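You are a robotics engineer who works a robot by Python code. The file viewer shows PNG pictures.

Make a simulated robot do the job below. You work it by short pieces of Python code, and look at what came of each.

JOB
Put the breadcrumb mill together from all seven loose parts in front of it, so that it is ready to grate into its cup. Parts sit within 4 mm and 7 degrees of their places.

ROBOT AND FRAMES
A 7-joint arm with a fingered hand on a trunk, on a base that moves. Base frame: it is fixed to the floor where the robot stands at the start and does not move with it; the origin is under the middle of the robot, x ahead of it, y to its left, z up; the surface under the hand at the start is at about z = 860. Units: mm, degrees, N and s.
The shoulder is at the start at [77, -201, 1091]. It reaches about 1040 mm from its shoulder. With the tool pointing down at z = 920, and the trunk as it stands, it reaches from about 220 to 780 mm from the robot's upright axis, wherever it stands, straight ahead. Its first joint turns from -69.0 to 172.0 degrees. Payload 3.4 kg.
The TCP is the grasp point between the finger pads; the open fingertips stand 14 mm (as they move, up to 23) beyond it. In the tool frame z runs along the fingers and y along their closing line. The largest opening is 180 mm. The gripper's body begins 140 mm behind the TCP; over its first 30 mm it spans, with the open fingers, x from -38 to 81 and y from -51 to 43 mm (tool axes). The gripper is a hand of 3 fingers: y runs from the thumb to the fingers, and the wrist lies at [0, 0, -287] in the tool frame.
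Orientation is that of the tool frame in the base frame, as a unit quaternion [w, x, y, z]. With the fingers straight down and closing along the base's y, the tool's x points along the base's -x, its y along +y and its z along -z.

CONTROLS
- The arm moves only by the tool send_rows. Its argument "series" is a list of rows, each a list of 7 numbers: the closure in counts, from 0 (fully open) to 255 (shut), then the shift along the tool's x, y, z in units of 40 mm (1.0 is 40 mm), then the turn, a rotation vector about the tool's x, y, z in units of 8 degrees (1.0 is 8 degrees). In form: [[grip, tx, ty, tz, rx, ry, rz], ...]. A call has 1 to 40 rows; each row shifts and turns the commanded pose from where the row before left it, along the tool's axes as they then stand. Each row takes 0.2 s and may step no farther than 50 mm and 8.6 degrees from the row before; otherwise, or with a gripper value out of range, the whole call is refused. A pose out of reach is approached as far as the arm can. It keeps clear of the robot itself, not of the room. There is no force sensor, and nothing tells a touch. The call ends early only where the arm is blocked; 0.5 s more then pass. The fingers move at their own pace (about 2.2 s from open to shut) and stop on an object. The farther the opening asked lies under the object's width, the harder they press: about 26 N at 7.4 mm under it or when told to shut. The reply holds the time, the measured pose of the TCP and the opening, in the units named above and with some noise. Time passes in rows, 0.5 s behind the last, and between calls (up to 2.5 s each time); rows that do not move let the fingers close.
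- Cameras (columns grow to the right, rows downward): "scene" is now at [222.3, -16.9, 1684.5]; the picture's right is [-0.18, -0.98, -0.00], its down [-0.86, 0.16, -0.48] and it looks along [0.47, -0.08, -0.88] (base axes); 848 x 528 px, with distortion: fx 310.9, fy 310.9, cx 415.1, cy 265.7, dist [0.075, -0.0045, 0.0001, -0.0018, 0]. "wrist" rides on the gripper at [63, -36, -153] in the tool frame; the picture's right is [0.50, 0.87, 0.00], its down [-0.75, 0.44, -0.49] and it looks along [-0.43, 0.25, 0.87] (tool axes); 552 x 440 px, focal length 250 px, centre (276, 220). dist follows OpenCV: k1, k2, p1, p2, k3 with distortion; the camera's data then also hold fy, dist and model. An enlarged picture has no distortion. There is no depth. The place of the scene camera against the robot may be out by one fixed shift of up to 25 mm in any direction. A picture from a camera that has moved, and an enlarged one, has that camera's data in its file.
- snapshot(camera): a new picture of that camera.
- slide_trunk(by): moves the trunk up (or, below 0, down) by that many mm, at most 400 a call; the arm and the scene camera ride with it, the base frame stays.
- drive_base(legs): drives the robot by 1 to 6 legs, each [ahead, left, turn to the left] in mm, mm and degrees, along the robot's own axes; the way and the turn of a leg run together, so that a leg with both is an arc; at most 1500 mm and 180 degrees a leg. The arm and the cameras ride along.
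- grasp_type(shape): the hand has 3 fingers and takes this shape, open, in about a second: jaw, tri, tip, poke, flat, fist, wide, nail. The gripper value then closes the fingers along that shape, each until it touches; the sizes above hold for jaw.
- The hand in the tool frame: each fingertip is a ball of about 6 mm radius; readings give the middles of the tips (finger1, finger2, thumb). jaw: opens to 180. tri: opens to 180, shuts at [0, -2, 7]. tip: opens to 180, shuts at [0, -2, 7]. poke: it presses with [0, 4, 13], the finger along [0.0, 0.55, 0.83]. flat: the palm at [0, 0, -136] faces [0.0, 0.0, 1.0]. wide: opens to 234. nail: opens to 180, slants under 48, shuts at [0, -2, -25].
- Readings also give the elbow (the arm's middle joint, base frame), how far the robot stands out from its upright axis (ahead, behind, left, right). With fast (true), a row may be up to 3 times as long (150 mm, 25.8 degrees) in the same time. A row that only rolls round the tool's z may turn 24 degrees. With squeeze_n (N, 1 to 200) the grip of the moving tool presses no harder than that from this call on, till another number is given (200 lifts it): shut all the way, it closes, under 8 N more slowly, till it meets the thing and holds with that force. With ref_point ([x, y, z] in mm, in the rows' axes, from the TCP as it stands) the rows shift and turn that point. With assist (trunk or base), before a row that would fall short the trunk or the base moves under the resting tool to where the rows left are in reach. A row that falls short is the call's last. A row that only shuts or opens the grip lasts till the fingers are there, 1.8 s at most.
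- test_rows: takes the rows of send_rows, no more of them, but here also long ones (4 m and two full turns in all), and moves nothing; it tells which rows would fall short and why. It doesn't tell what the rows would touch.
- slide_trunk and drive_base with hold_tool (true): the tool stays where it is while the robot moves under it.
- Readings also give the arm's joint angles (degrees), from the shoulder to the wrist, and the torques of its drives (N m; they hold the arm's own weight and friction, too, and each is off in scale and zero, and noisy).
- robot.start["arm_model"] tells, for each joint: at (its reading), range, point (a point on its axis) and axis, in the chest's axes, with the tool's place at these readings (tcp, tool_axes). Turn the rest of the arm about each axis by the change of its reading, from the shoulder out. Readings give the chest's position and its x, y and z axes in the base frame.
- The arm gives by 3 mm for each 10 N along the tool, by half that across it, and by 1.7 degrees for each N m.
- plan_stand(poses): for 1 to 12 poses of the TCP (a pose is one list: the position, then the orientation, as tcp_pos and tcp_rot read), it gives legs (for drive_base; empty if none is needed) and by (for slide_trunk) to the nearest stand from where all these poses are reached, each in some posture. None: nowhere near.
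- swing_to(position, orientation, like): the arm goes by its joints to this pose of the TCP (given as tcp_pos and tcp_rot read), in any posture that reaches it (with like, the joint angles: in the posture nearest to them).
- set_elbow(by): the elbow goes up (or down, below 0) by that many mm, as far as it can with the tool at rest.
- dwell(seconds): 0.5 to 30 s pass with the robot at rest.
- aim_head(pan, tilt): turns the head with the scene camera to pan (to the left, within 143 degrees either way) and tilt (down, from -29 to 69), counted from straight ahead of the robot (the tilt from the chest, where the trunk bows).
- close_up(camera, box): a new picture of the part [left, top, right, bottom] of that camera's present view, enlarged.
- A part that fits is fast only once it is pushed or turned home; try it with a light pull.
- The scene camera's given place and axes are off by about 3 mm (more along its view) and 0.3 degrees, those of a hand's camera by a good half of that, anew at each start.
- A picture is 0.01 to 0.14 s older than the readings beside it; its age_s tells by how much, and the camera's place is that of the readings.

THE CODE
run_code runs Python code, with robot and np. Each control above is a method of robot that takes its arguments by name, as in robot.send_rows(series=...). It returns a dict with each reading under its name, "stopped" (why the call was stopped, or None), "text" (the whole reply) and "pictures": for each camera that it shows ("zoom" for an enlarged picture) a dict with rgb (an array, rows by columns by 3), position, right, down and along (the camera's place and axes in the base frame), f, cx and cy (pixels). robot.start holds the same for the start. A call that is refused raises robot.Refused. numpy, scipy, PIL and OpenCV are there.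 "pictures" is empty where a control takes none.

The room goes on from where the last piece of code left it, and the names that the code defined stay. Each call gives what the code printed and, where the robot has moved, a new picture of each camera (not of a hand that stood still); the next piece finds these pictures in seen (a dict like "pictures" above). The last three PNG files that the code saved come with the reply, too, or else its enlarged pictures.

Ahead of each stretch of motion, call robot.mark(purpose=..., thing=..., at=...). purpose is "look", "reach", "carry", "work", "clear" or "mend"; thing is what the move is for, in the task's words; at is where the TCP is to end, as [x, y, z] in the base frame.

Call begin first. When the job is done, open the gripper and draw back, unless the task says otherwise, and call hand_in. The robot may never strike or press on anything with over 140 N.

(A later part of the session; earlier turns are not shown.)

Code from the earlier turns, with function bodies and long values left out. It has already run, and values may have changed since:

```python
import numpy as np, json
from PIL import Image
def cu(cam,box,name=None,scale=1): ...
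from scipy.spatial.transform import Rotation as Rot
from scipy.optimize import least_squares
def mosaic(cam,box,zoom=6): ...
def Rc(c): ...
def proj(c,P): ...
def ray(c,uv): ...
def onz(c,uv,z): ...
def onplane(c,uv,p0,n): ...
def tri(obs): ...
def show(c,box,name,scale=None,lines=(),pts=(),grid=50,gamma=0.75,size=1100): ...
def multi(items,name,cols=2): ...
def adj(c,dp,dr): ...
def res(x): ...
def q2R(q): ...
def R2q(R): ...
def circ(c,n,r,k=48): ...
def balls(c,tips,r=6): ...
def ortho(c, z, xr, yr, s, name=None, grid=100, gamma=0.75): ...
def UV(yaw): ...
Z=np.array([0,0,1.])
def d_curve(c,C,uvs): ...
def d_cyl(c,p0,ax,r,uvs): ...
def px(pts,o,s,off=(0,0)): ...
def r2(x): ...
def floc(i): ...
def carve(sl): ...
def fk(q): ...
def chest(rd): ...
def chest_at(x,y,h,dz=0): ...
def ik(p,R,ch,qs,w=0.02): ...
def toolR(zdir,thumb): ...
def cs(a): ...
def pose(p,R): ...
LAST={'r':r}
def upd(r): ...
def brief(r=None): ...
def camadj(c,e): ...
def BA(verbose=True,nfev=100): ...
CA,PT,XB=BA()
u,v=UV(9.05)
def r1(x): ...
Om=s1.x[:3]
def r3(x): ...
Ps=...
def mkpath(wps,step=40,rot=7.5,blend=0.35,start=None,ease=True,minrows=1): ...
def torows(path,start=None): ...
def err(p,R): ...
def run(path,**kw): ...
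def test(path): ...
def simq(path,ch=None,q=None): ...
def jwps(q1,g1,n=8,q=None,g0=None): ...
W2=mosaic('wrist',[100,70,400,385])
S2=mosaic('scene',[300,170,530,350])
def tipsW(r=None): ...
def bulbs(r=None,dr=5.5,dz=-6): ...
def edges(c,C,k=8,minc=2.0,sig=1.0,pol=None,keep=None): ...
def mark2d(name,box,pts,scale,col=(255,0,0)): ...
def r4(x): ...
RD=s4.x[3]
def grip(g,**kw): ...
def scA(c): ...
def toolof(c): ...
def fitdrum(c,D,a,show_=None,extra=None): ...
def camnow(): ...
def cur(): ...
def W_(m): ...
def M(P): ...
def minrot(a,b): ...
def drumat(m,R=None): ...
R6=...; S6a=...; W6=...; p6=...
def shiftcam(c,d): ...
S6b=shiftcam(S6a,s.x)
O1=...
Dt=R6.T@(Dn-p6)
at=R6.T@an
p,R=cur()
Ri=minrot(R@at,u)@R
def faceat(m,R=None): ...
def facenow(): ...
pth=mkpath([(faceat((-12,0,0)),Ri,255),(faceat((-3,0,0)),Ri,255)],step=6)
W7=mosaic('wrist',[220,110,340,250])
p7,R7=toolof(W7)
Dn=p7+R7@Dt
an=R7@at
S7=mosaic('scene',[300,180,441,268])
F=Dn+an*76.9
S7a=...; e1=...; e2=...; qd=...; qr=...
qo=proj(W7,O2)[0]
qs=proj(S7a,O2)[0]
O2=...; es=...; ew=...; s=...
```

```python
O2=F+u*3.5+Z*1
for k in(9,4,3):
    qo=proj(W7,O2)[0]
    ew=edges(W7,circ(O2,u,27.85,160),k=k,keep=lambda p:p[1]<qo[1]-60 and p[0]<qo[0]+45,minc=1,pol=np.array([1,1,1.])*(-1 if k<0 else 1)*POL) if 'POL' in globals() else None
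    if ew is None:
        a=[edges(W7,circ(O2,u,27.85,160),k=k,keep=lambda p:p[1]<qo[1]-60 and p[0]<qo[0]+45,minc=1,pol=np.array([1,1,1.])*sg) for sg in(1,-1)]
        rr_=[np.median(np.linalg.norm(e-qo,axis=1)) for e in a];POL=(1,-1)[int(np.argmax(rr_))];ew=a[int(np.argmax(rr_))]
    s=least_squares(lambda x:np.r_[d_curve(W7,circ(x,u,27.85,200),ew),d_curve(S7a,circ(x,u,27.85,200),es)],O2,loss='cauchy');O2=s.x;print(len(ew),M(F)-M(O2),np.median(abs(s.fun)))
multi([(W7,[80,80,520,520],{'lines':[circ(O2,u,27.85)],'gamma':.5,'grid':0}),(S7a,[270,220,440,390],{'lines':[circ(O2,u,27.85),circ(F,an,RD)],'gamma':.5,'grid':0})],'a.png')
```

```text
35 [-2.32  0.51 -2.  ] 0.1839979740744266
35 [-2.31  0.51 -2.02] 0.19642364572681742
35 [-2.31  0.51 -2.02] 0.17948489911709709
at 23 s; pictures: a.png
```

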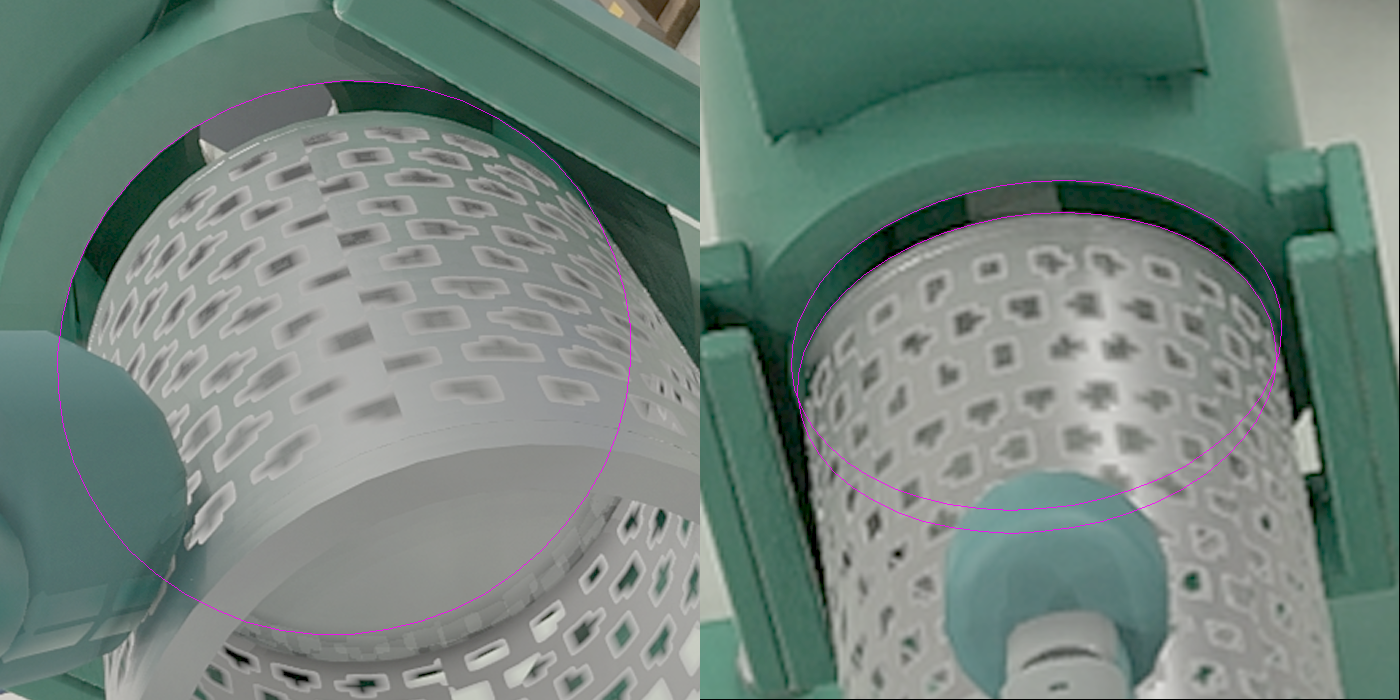

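```python
def rel(d,n=1,g=None,rot=None,about=None,**kw):
    """shift by d (u,v,z) in n rows, optional turn (rotvec in u,v,z, deg) about a world point"""
    p,R=cur();dw=u*d[0]+v*d[1]+Z*d[2];g=LAST['g'] if g is None else g;path=[]
    for t in np.linspace(0,1,n+1)[1:]:
        Q=np.eye(3) if rot is None else Rot.from_rotvec(np.radians(u*rot[0]+v*rot[1]+Z*rot[2])*t).as_matrix()
        c=p if about is None else np.array(about)
        path.append((c+Q@(p-c)+dw*t,Q@R,g))
    return run(path,**kw)
def meas_drum(guess,name='a.png',ks=(9,4,3)):
    Wx=mosaic('wrist',[220,110,340,250]);Sx=scA(mosaic('scene',[300,180,441,268]));p,R=toolof(Wx)
    Dn,an=fitdrum(Wx,p+R@Dt,R@at);F=Dn+an*76.9;print('in tool',R.T@(Dn-p),R.T@an)
    for k in(8,3):
        qr=proj(Sx,Dn)[0];e2=edges(Sx,circ(Dn,an,RD,90),k=k,keep=lambda p:abs(p[0]-qr[0]-10)>30)
        s=least_squares(lambda d:d_curve(shiftcam(Sx,d),circ(Dn,an,RD,200),e2),[0,0],loss='cauchy');Sx=shiftcam(Sx,s.x)
    O2=F-(u*guess[0]+v*guess[1]+Z*guess[2])
    for k in ks:
        qo=proj(Wx,O2)[0];qs=proj(Sx,O2)[0]
        ew=edges(Wx,circ(O2,u,27.85,160),k=k,keep=lambda p:p[1]<qo[1]-60 and p[0]<qo[0]+45,minc=1,pol=np.ones(3)*POL)
        a=[edges(Sx,circ(O2,u,27.85,90),k=max(2,k//2),keep=lambda p:p[1]<qs[1]-20,minc=1,pol=np.ones(3)*POL)][0]
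        s=least_squares(lambda x:np.r_[d_curve(Wx,circ(x,u,27.85,200),ew),d_curve(Sx,circ(x,u,27.85,200),a)],O2,loss='cauchy');O2=s.x
    print('face rel mouth',M(F)-M(O2),len(ew),len(a),np.median(abs(s.fun)),'axis',np.degrees([an@v,an[2]]))
    multi([(Wx,[80,80,520,520],{'lines':[circ(O2,u,27.85)],'gamma':.5,'grid':0}),(Sx,[270,220,440,390],{'lines':[circ(O2,u,27.85),circ(F,an,RD),circ(Dn,an,RD)],'gamma':.5,'grid':0})],name)
rel((0.5,-0.5,1.8),2)
meas_drum((-1.8,0,-.2))
```

```text
2 rows; err pos(u,v,z) [ 0.98  0.39 -0.38] rot(u,v,z) [-0.04  0.01 -0.06]
t 23.8 tcp [452.2, 96.1, 1015.7] [-0.493, 0.579, -0.495, 0.42] w 49.7 
 tips [[27.4, 16.6, 6.5], [-27.2, 16.7, 7.4], [-0.3, -25.0, 5.2]] 
 q [109.0, 19.7, -111.9, 115.4, 5.4, -82.3, -70.3] tau [33.64, -1.15, 10.95, -1.15, -0.73, -0.3, -0.13] 
 elbow [153.8, -306.4, 1131.6] base [-293.3, 1.5, -0.1] chest [-229.6, -2.8, 1092.2] [-200.0, 342.0]
fit 0.21961696710013312 87 42
in tool [ 1.07  7.55 -4.05] [-0.   -0.16  0.99]
face rel mouth [-0.77  0.14 -0.62] 24 29 0.13846401836957184 axis [ 0.24 -0.02]
at 24 s; pictures: scene, wrist, a.png
```

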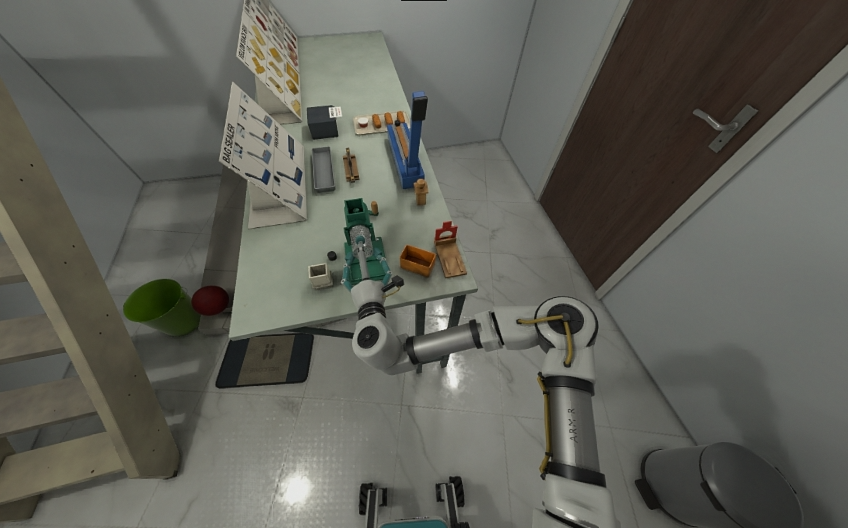

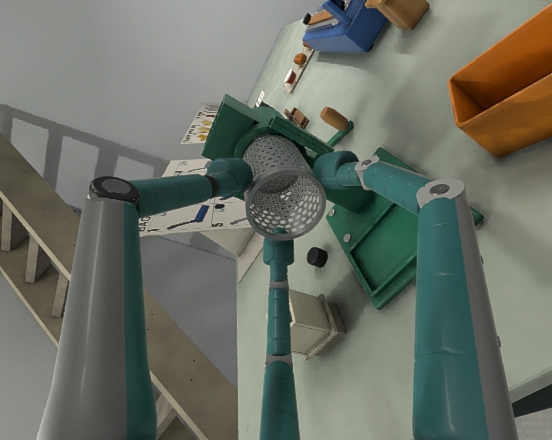

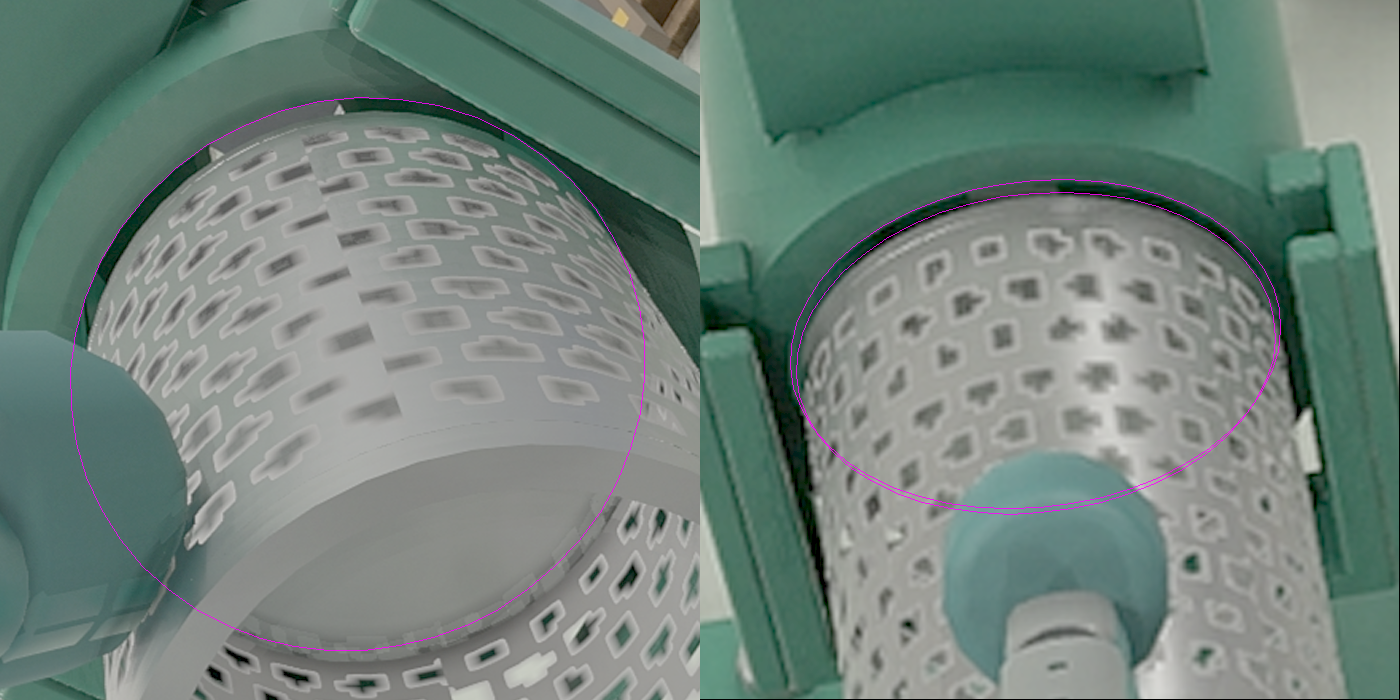

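```python
p,R=cur();pA=p.copy()
robot.mark(purpose='carry',thing='drum',at=[float(a) for a in p+u*50])
run([(p+u*0.3+Z*.8,R,255),(p+u*2.5+Z*.8,R,255),(p+u*5+Z*.7,R,255),(p+u*8+Z*.6,R,255)])
Wx=mosaic('wrist',[220,110,340,250]);Sx=scA(mosaic('scene',[300,180,441,268]));p,R=toolof(Wx)
Dn,an=fitdrum(Wx,p+R@Dt,R@at);print('in tool',R.T@(Dn-p),R.T@an,M(p)-M(pA))
multi([(Wx,[80,80,520,520],{'gamma':.5,'grid':0}),(Sx,[270,220,440,390],{'gamma':.5,'grid':0})],'a.png')
```

```text
4 rows; err pos(u,v,z) [-1.77  1.18  0.06] rot(u,v,z) [ 0.04 -0.01 -0.04]
t 24.9 tcp [458.3, 96.7, 1016.6] [-0.493, 0.579, -0.495, 0.42] w 49.5 
 tips [[27.4, 16.6, 6.5], [-27.2, 16.7, 7.4], [-0.3, -25.0, 5.2]] 
 q [108.9, 19.4, -111.8, 114.1, 5.5, -81.3, -70.5] tau [32.17, -0.73, 11.27, -1.18, -0.77, -0.35, -0.15] 
 elbow [154.5, -306.1, 1127.7] base [-293.4, 1.5, -0.1] chest [-229.5, -2.7, 1092.2] [-200.0, 342.0]
fit 0.49802599332549824 88 42
in tool [ 0.71  7.68 -3.37] [-0.01 -0.15  0.99] [6.23 1.18 0.66]
at 25 s; pictures: scene, wrist, a.png
```

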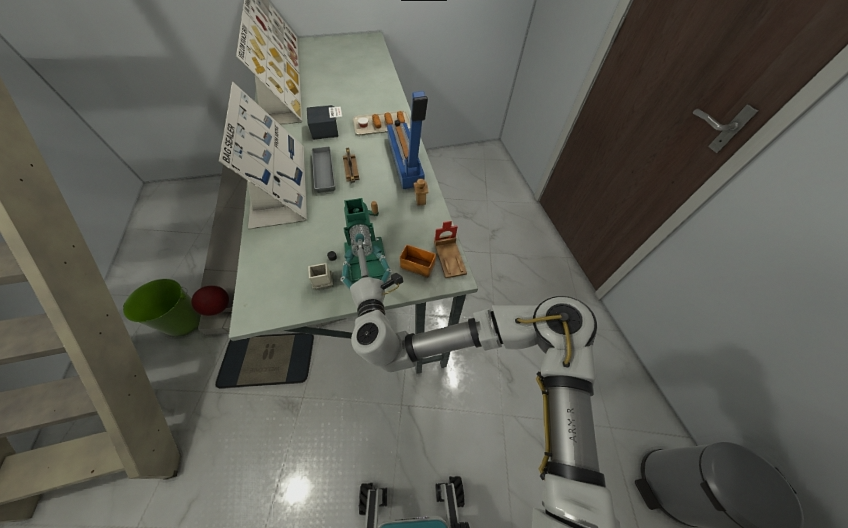

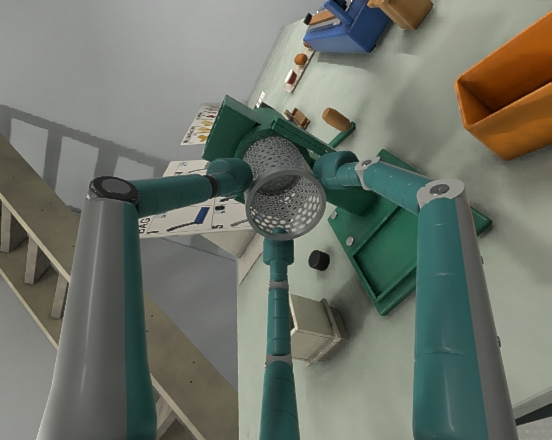

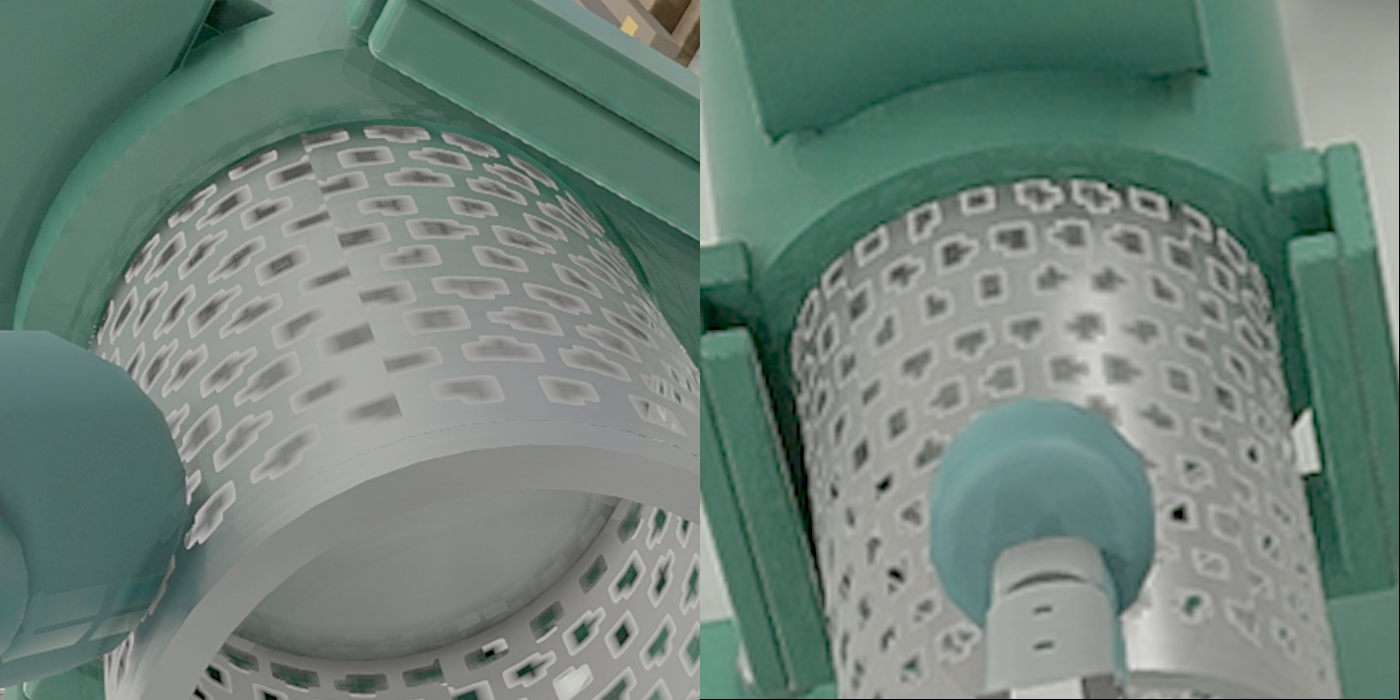

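```python
p,R=cur()
run(mkpath([(p+u*40-v*0.7,R,255)],step=7))
Wx=mosaic('wrist',[190,90,380,270]);Sx=scA(mosaic('scene',[300,180,441,268]));print(M(cur()[0])-M(pA))
multi([(Wx,[0,0,1140,1080],{'gamma':.55,'grid':0}),(Sx,[220,80,520,420],{'gamma':.5,'grid':0})],'a.png')
```

```text
8 rows; err pos(u,v,z) [0.77 0.29 0.74] rot(u,v,z) [-0.01 -0.06  0.09]
t 26.8 tcp [498.9, 102.8, 1017.0] [-0.494, 0.58, -0.494, 0.419] w 49.2 
 tips [[27.5, 17.9, 7.2], [-27.2, 16.7, 7.4], [-0.3, -25.0, 5.2]] 
 q [108.4, 18.1, -111.2, 106.7, 5.9, -75.3, -71.4] tau [34.55, -0.52, 10.88, -1.69, -0.93, -0.62, -0.13] 
 elbow [156.0, -292.8, 1123.7] base [-293.3, 1.5, -0.1] chest [-229.4, -2.5, 1092.2] [-200.0, 342.0]
[47.    0.77  1.4 ]
at 27 s; pictures: scene, wrist, a.png
```

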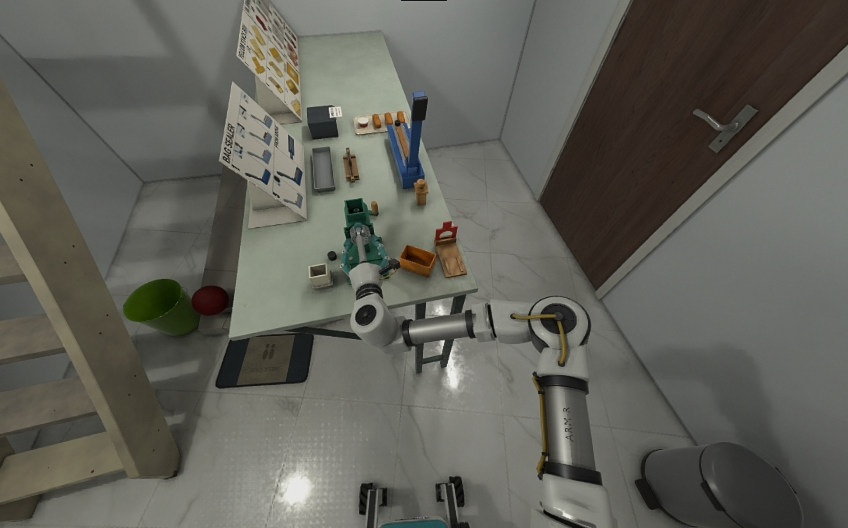

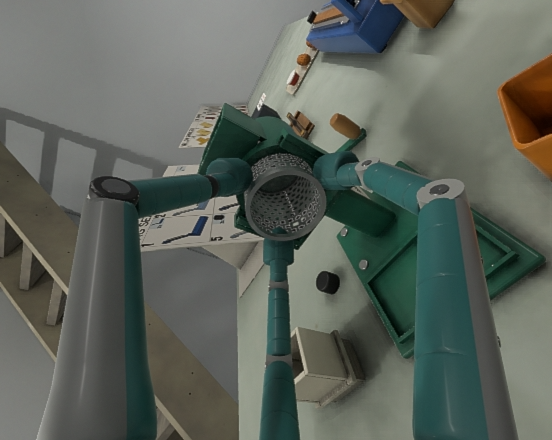

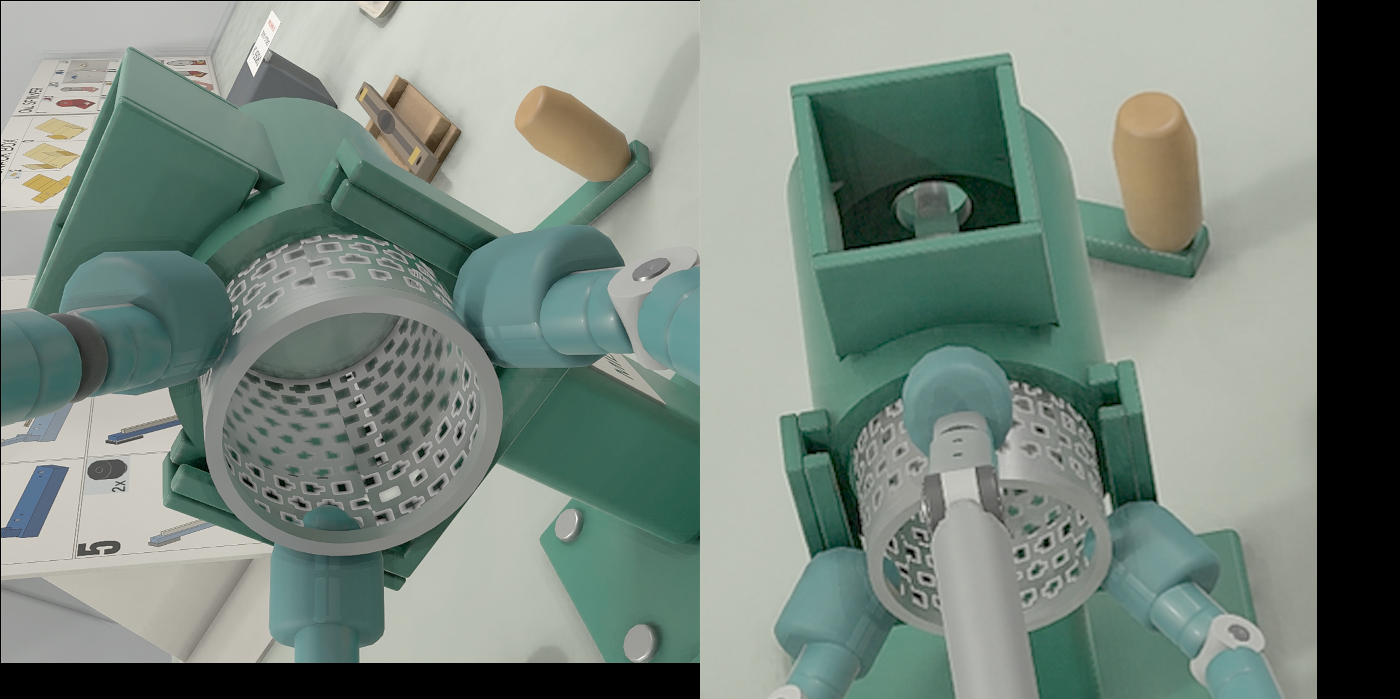

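```python
p,R=cur();Drear=p+R@Dt;Onow=Drear+u*30.7;print('mouth now',M(Onow))
tb=np.array([0,-14,7.])
def thumb_at(m): return Onow+u*m[0]+v*m[1]+Z*m[2]-R@tb
print(M(thumb_at((-42,0,22)))-M(p))
robot.mark(purpose='work',thing='drum',at=[float(a) for a in thumb_at((-5,0,22))])
pb=p-u*29
pth=[(p,R,168),(p-u*8,R,168),(p-u*20,R,168),(pb,R,168),(pb-u*1,R,200),(thumb_at((-43,0,22)),R,232),(thumb_at((-42,0,22)),R,232)]
pth+=[(thumb_at((x,0,22)),R,232) for x in(-39,-34,-28,-22,-16,-11,-7.5,-5.5)]
run(pth)
print([M(t)-M(Onow) for t in tipsW()])
Wx=mosaic('wrist',[190,90,380,270]);Sx=scA(mosaic('scene',[300,170,441,258]))
multi([(Wx,[100,0,1000,900],{'gamma':.55,'grid':0}),(Sx,[220,100,520,440],{'gamma':.5,'grid':0})],'a.png')
```

```text
mouth now [ 1.08 -1.41  0.52]
[-25.66  -0.94   2.53]
15 rows; err pos(u,v,z) [ 0.11 -0.6  -0.75] rot(u,v,z) [-0.09 -0.07 -0.05]
t 31.1 tcp [510.2, 103.3, 1019.2] [-0.493, 0.579, -0.496, 0.419] w 15.8 
 tips [[11.9, 7.4, 7.6], [-12.0, 6.9, 6.8], [-0.4, -13.6, 7.4]] 
 q [108.7, 17.6, -111.4, 104.6, 6.2, -73.6, -71.5] tau [34.02, -0.89, 11.09, -1.93, -0.78, -0.35, -0.19] 
 elbow [158.7, -292.9, 1125.7] base [-293.4, 1.5, -0.1] chest [-229.6, -2.7, 1092.0] [-200.0, 342.0]
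[array([ -7.96, -11.88,  -0.06]), array([-8.65, 12.02,  0.65]), array([-4.73,  0.34, 20.74])]
at 31 s; pictures: scene, wrist, a.png
```

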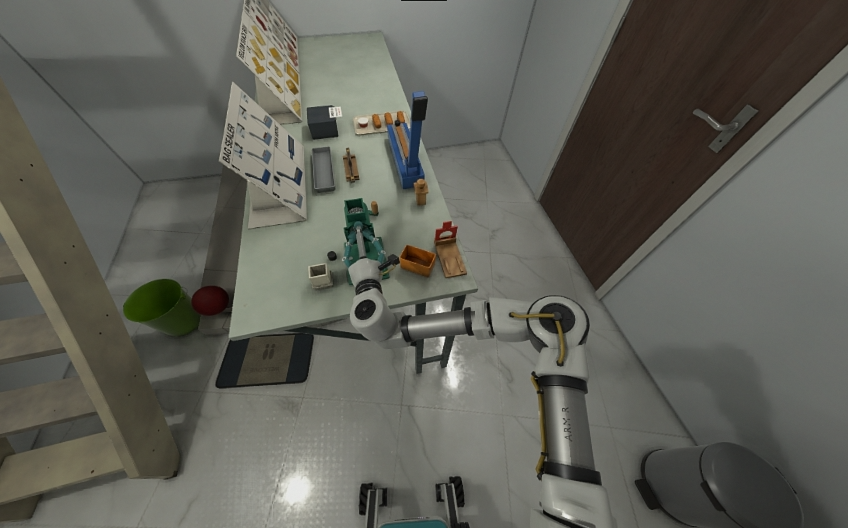

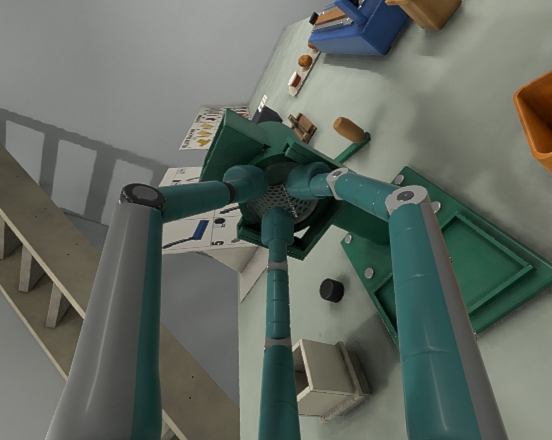

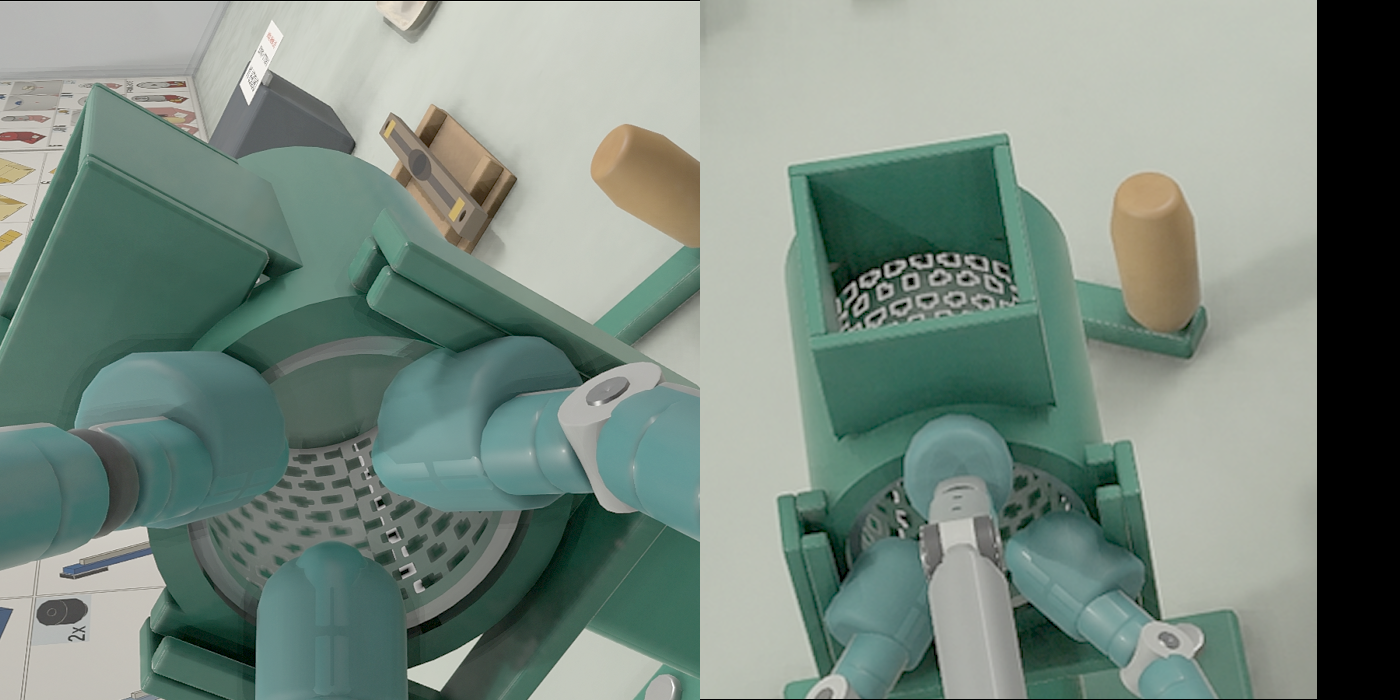

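```python
qo=proj(Wx,Onow)[0];print(qo)
show(Wx,[270,340,900,900],'a.png',scale=2,gamma=.5,grid=50,lines=[circ(Onow,u,27.85),(circ(Onow-Z*.6,u,24.13),(0,255,255,200))])
```

```text
[557.16 642.08]
at 31 s; pictures: a.png
```

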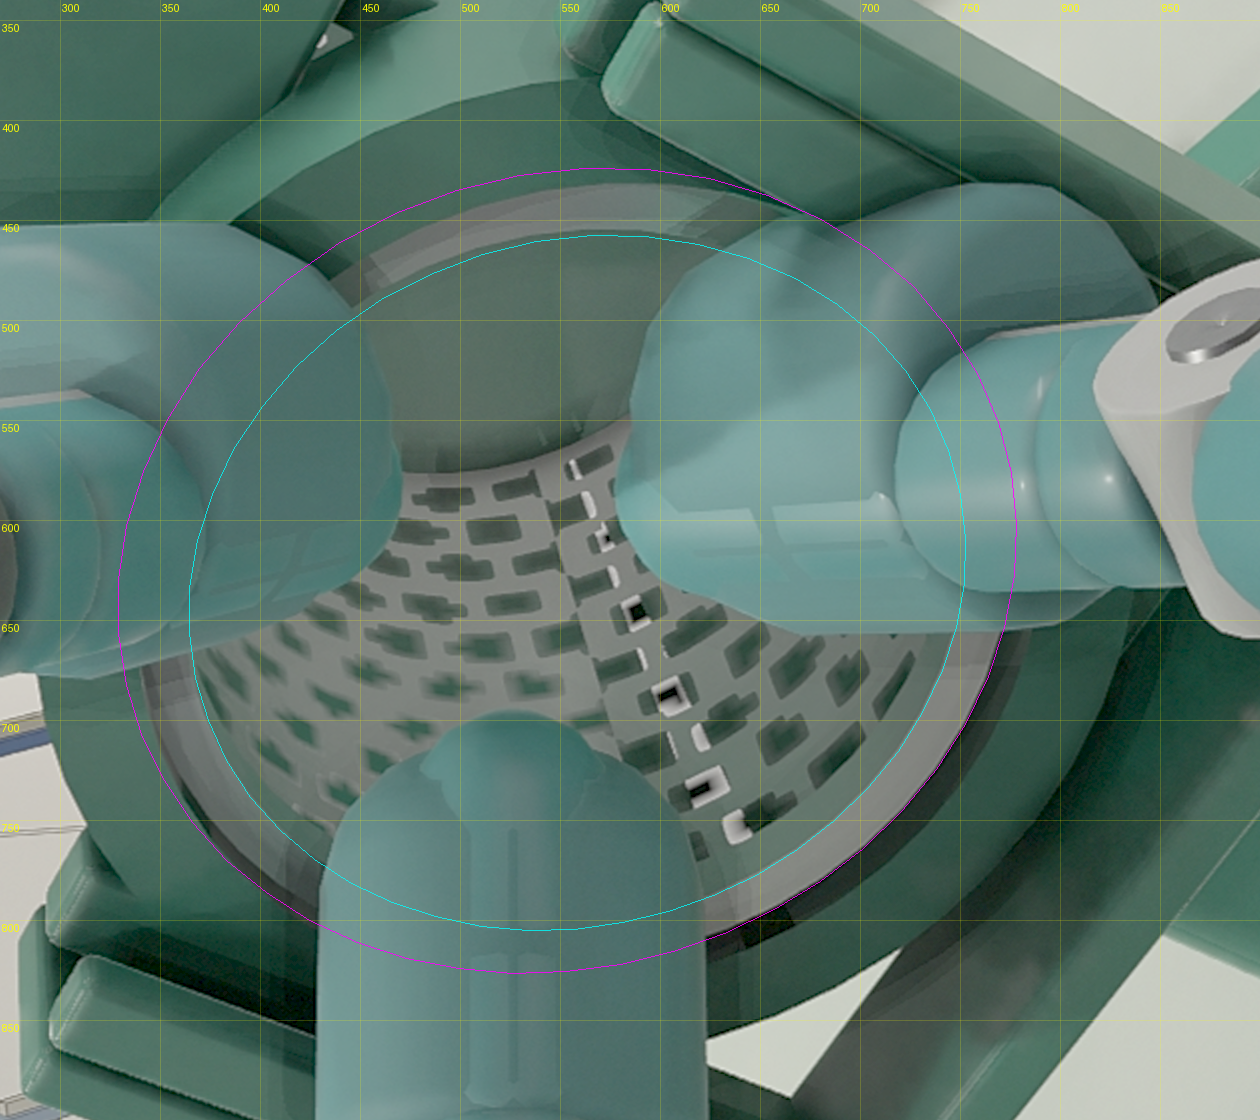

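```python
pm=px([(640,183),(560,185),(460,207),(370,255),(1030,640),(1000,720),(940,810),(860,880),(760,940),(143,680),(165,770),(215,860),(290,925)],(270,340),2)
pi=px([(640,229),(560,234),(470,256),(390,295),(962,640),(935,712),(880,790),(800,855),(725,893),(197,680),(215,750),(260,825),(320,868)],(270,340),2)
s=least_squares(lambda x:np.r_[d_curve(Wx,circ(x[:3],u,27.9,200),pm),d_curve(Wx,circ(x[:3]+u*x[3]+Z*x[4],u,24.13,200),pi)],np.r_[Onow,2,-.6],loss='soft_l1');print(M(s.x[:3]),s.x[3:],np.std(s.fun))
print([M(t)-M(s.x[:3]) for t in [cur()[0]+cur()[1]@np.array(t) for t in LAST['r']['fingertips']]])
```

```text
[-1.4  -2.   -0.09] [0.82 0.51] 1.9584092238829345
[array([ -5.75, -11.86,   0.62]), array([-6.48, 12.04,  1.29]), array([-2.6 ,  0.41, 21.41])]
at 31 s; pictures: 267_zoom.png, 268_zoom.png, 269_zoom.png
```

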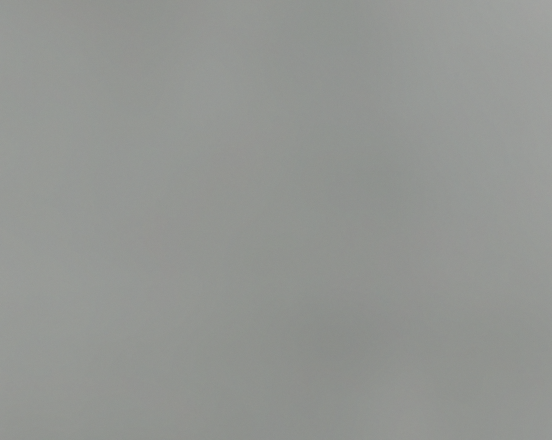

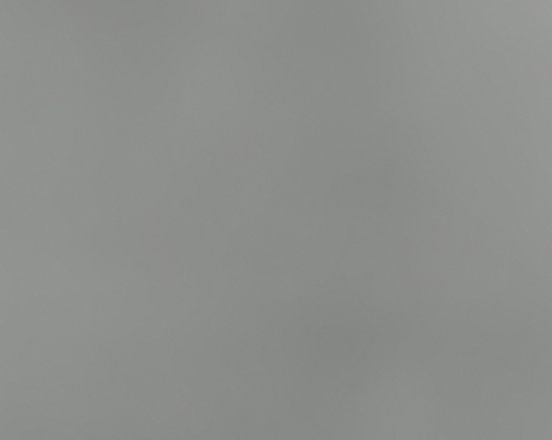

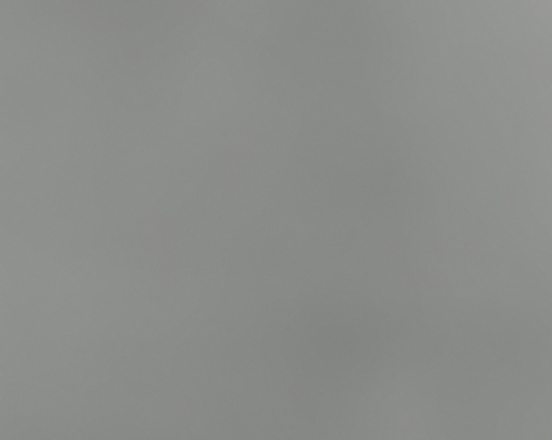

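```python
def camnow():
    c=robot.close_up(camera='wrist',box=[0,0,100,100])['pictures']['zoom'];Image.new('RGB',(2,2)).save('_.png');return c
p,R=cur();g=LAST['g']
run([(p+u*1.5+Z*.5,R,g),(p+u*2.5+Z*.5,R,g)])
robot.mark(purpose='clear',thing='drum',at=[float(a) for a in p-u*70+Z*15])
run(mkpath([(p-u*35,R,g),(p-u*70+Z*15,R,g-25)],step=20))
W8=mosaic('wrist',[100,20,460,400]);S8=scA(mosaic('scene',[300,170,441,258]))
show(W8,[350,250,1500,1400],'a.png',size=1150,gamma=.55,grid=50,lines=[circ(Onow,u,27.85)])
```

```text
2 rows; err pos(u,v,z) [-1.44  0.55 -0.45] rot(u,v,z) [0.11 0.03 0.13]
t 31.9 tcp [511.5, 104.8, 1019.1] [-0.494, 0.579, -0.494, 0.42] w 16.8 
 tips [[11.9, 7.4, 7.6], [-12.0, 6.9, 6.8], [-0.4, -13.6, 7.4]] 
 q [108.7, 17.6, -111.4, 104.4, 6.1, -73.4, -71.5] tau [34.04, -0.4, 10.74, -2.6, -0.7, -0.38, -0.16] 
 elbow [158.7, -292.9, 1125.7] base [-293.3, 1.5, -0.1] chest [-229.7, -2.7, 1092.0] [-200.0, 342.0]
6 rows; err pos(u,v,z) [ 0.21 -0.42  0.23] rot(u,v,z) [-0.29  0.18 -0.32]
t 33.7 tcp [442.4, 90.8, 1034.2] [-0.49, 0.58, -0.496, 0.423] w 34.3 
 tips [[19.6, 12.0, 6.5], [-19.5, 12.5, 6.8], [-0.3, -23.2, 7.3]] 
 q [110.2, 20.2, -110.7, 117.6, 7.4, -84.1, -71.6] tau [32.23, -1.08, 10.51, -0.76, -0.56, -0.44, -0.12] 
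 elbow [151.3, -307.5, 1138.1] base [-293.4, 1.5, -0.1] chest [-230.7, -2.1, 1094.6] [-200.0, 342.0]
at 34 s; pictures: scene, wrist, a.png
```

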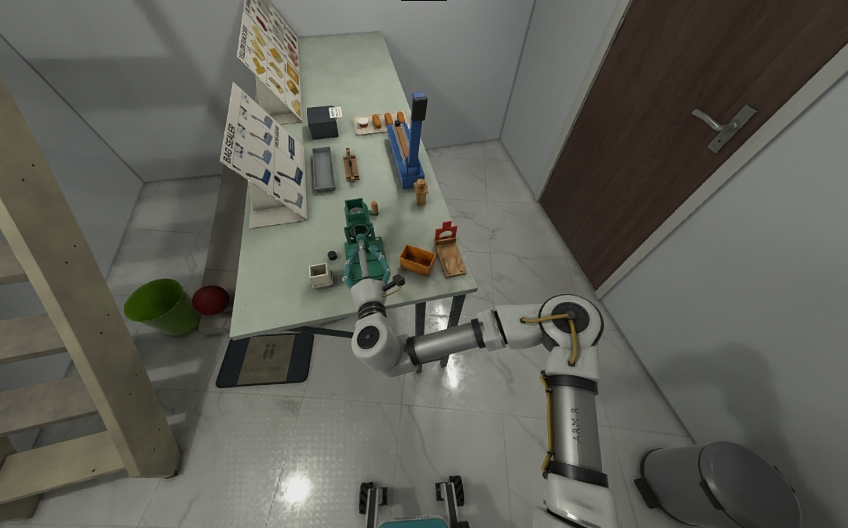

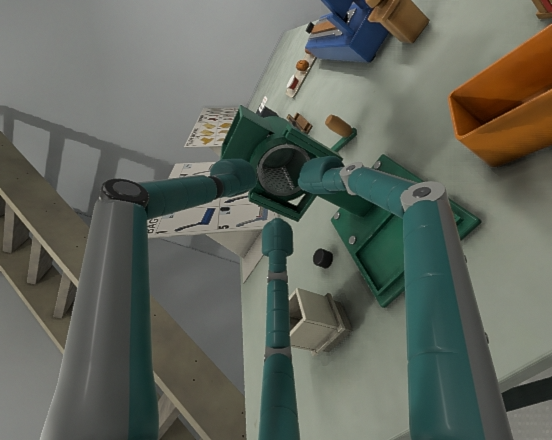

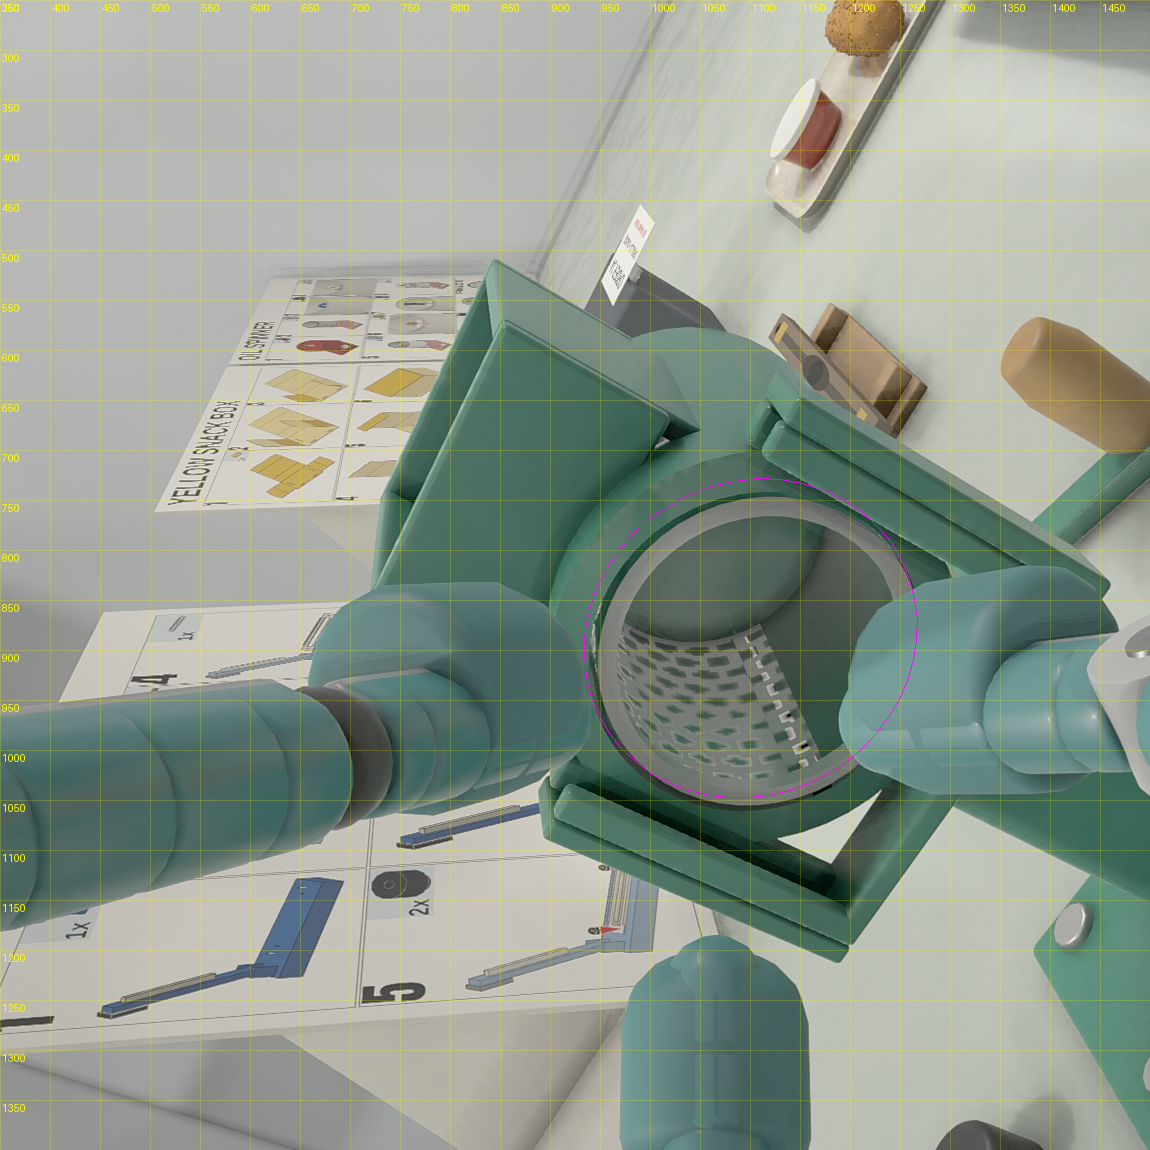

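```python
tp=proj(W8,tipsW());keep=lambda p:not((p[0]<945 and p[1]>830) or (p[0]>1185 and p[1]>830))
C0=onplane(W8,(1104,900),Onow,u)
for k in(6,3):
    ei=edges(W8,circ(C0,u,24.13,120),k=k,keep=keep,minc=1.5)
    s=least_squares(lambda x:d_curve(W8,circ(x,u,24.13,200),ei),C0,loss='cauchy');C0=s.x
print('rim',M(C0),np.median(abs(s.fun)))
C1=C0.copy()
for k in(5,3):
    eo=edges(W8,circ(C1,u,33.9,120),k=k,keep=lambda p:keep(p) and (p[1]>1040 and p[0]>1120 or p[1]<830 and p[0]<1100),minc=.8)
    em=edges(W8,circ(C1,u,27.9,120),k=3,keep=keep,minc=.8,pol=np.ones(3)*POL)
    s=least_squares(lambda x:np.r_[d_curve(W8,circ(x[:3],u,27.9,200),em),d_curve(W8,circ(x[:3],u,x[3],200),eo)],np.r_[C1,33.5],loss='cauchy');C1=s.x[:3]
print('mouth',M(C1),s.x[3],np.median(abs(s.fun)))
s2=least_squares(lambda x:d_curve(W8,circ(C1+u*x[0]+Z*x[1],u,24.13,200),ei),[0,0],loss='cauchy');print('recess, dz',s2.x)
bx=[880,680,1320,1120];show(W8,bx,'a.png',scale=2.5,gamma=.5,grid=0);mark2d('a.png',bx,np.r_[ei,eo],2.5);mark2d('a.png',bx,em,2.5,(255,255,0))
```

```text
rim [ 2.46 -1.27  0.7 ] 0.6504522343629762
mouth [ 4.64 -0.52  0.29] 34.118249910560976 0.8356032624560606
recess, dz [ 0.06 -0.18]
at 34 s; pictures: a.png
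```

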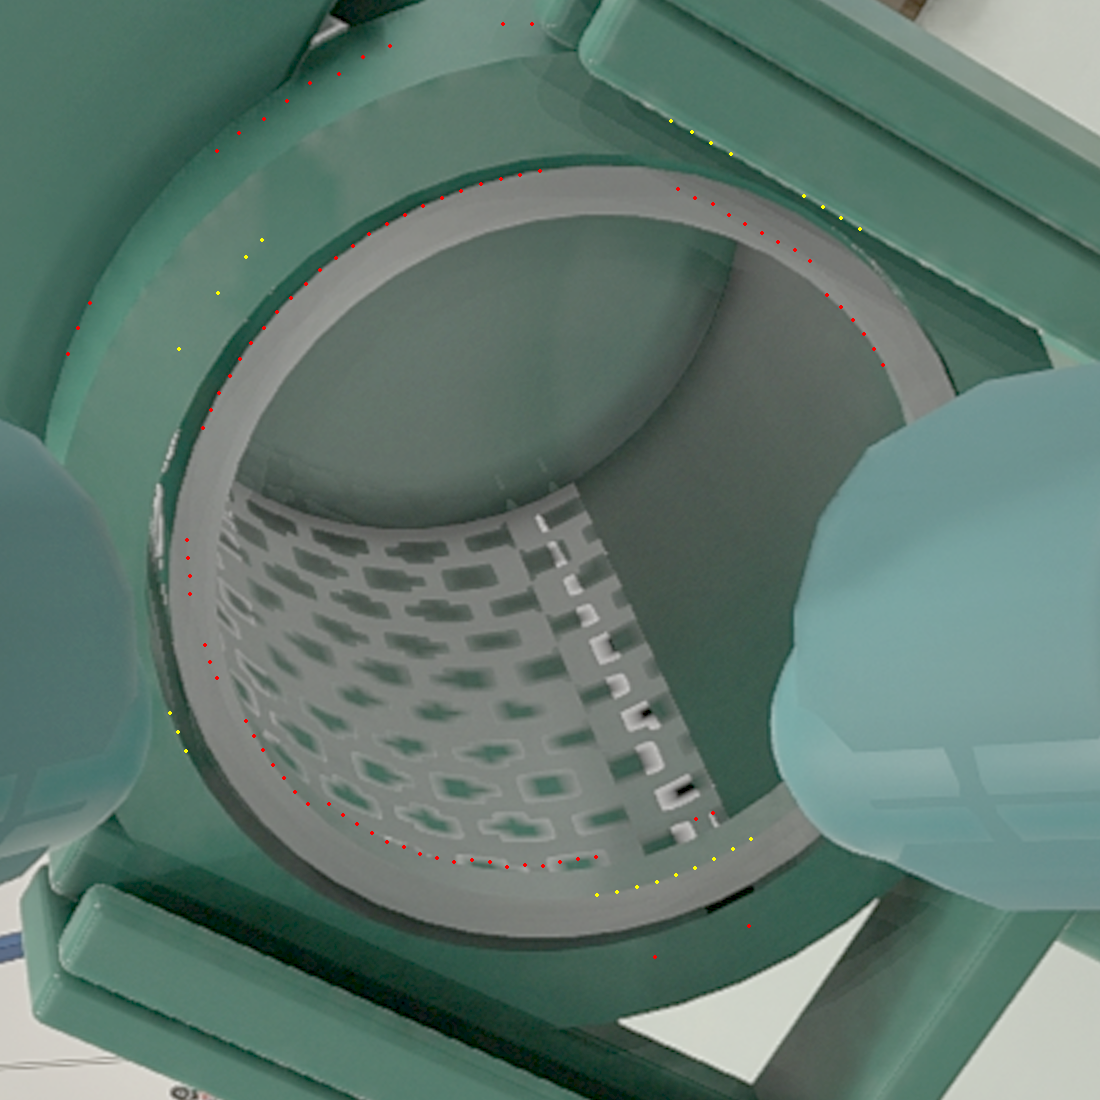

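```python
robot.mark(purpose='reach',thing='red retaining plate',at=[442,91,1370])
upd(robot.slide_trunk(by=335));brief();print(LAST['r']['chest axes'],LAST['r']['stands out'],LAST['r']['head pan, tilt'])
```

```text
t 38.1 tcp [443.0, 90.5, 1368.5] [-0.49, 0.58, -0.496, 0.422] w 34.3 
 tips [[19.6, 12.0, 6.5], [-19.5, 12.5, 6.8], [-0.3, -23.2, 7.3]] 
 q [85.1, 20.0, -95.8, 106.4, 1.8, -77.3, -86.4] tau [32.63, -1.2, 10.82, 0.4, -0.76, -0.23, -0.13] 
 elbow [96.4, -304.3, 1391.1] base [-293.3, 1.5, -0.1] chest [-288.3, -2.7, 1426.4] [-535.0, 7.0]
[[1.0, -0.0057, -0.0029], [0.0057, 1.0, 0.0025], [0.0029, -0.0025, 1.0]] [756.0, 270.0, 238.0, 368.0] [-2.9, 55.1]
at 38 s; pictures: scene, wrist
```

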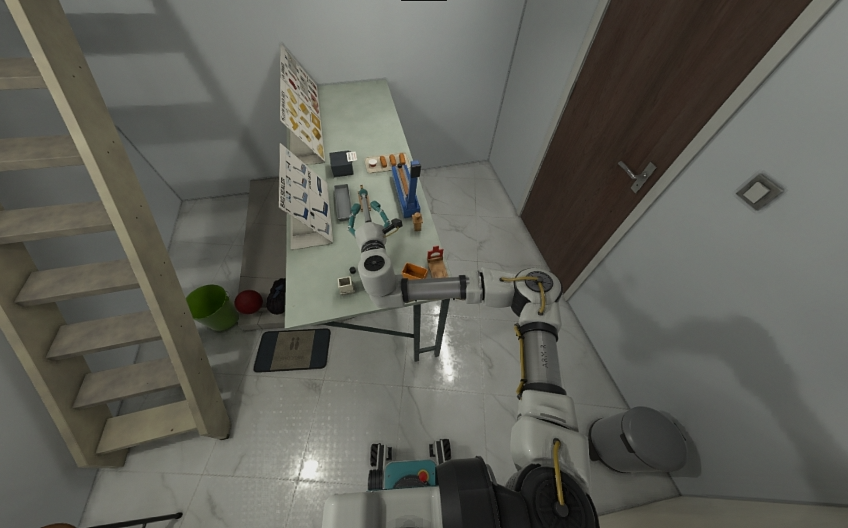

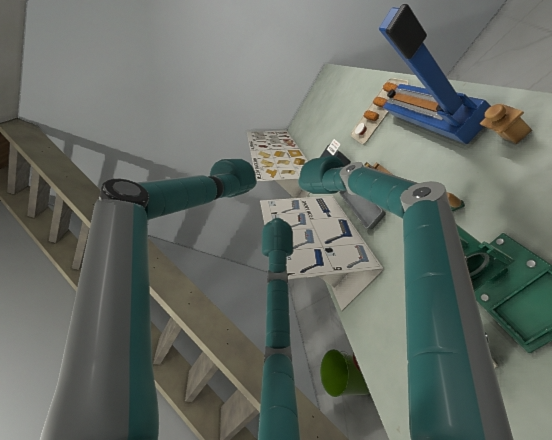

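```python
CH_UP=(np.array(LAST['r']['chest position'])-[-293.3,1.5,0],np.eye(3))
W9=mosaic('wrist',[360,0,552,165]);S9=scA(mosaic('scene',[270,130,480,380]))
show(W9,[0,0,1152,990],'a.png',size=1152,grid=50,pts=Ps)
multi([(W9,[710,580,1060,890],{'scale':2}),(scA(S2),[620,20,820,220],{'scale':3.5}),(CA['W0'],[80,1130,360,1410],{'scale':2.5}),(W2,[580,20,920,440],{'scale':1.66})],'b.png')
```

```text
at 38 s; pictures: a.png, b.png
```

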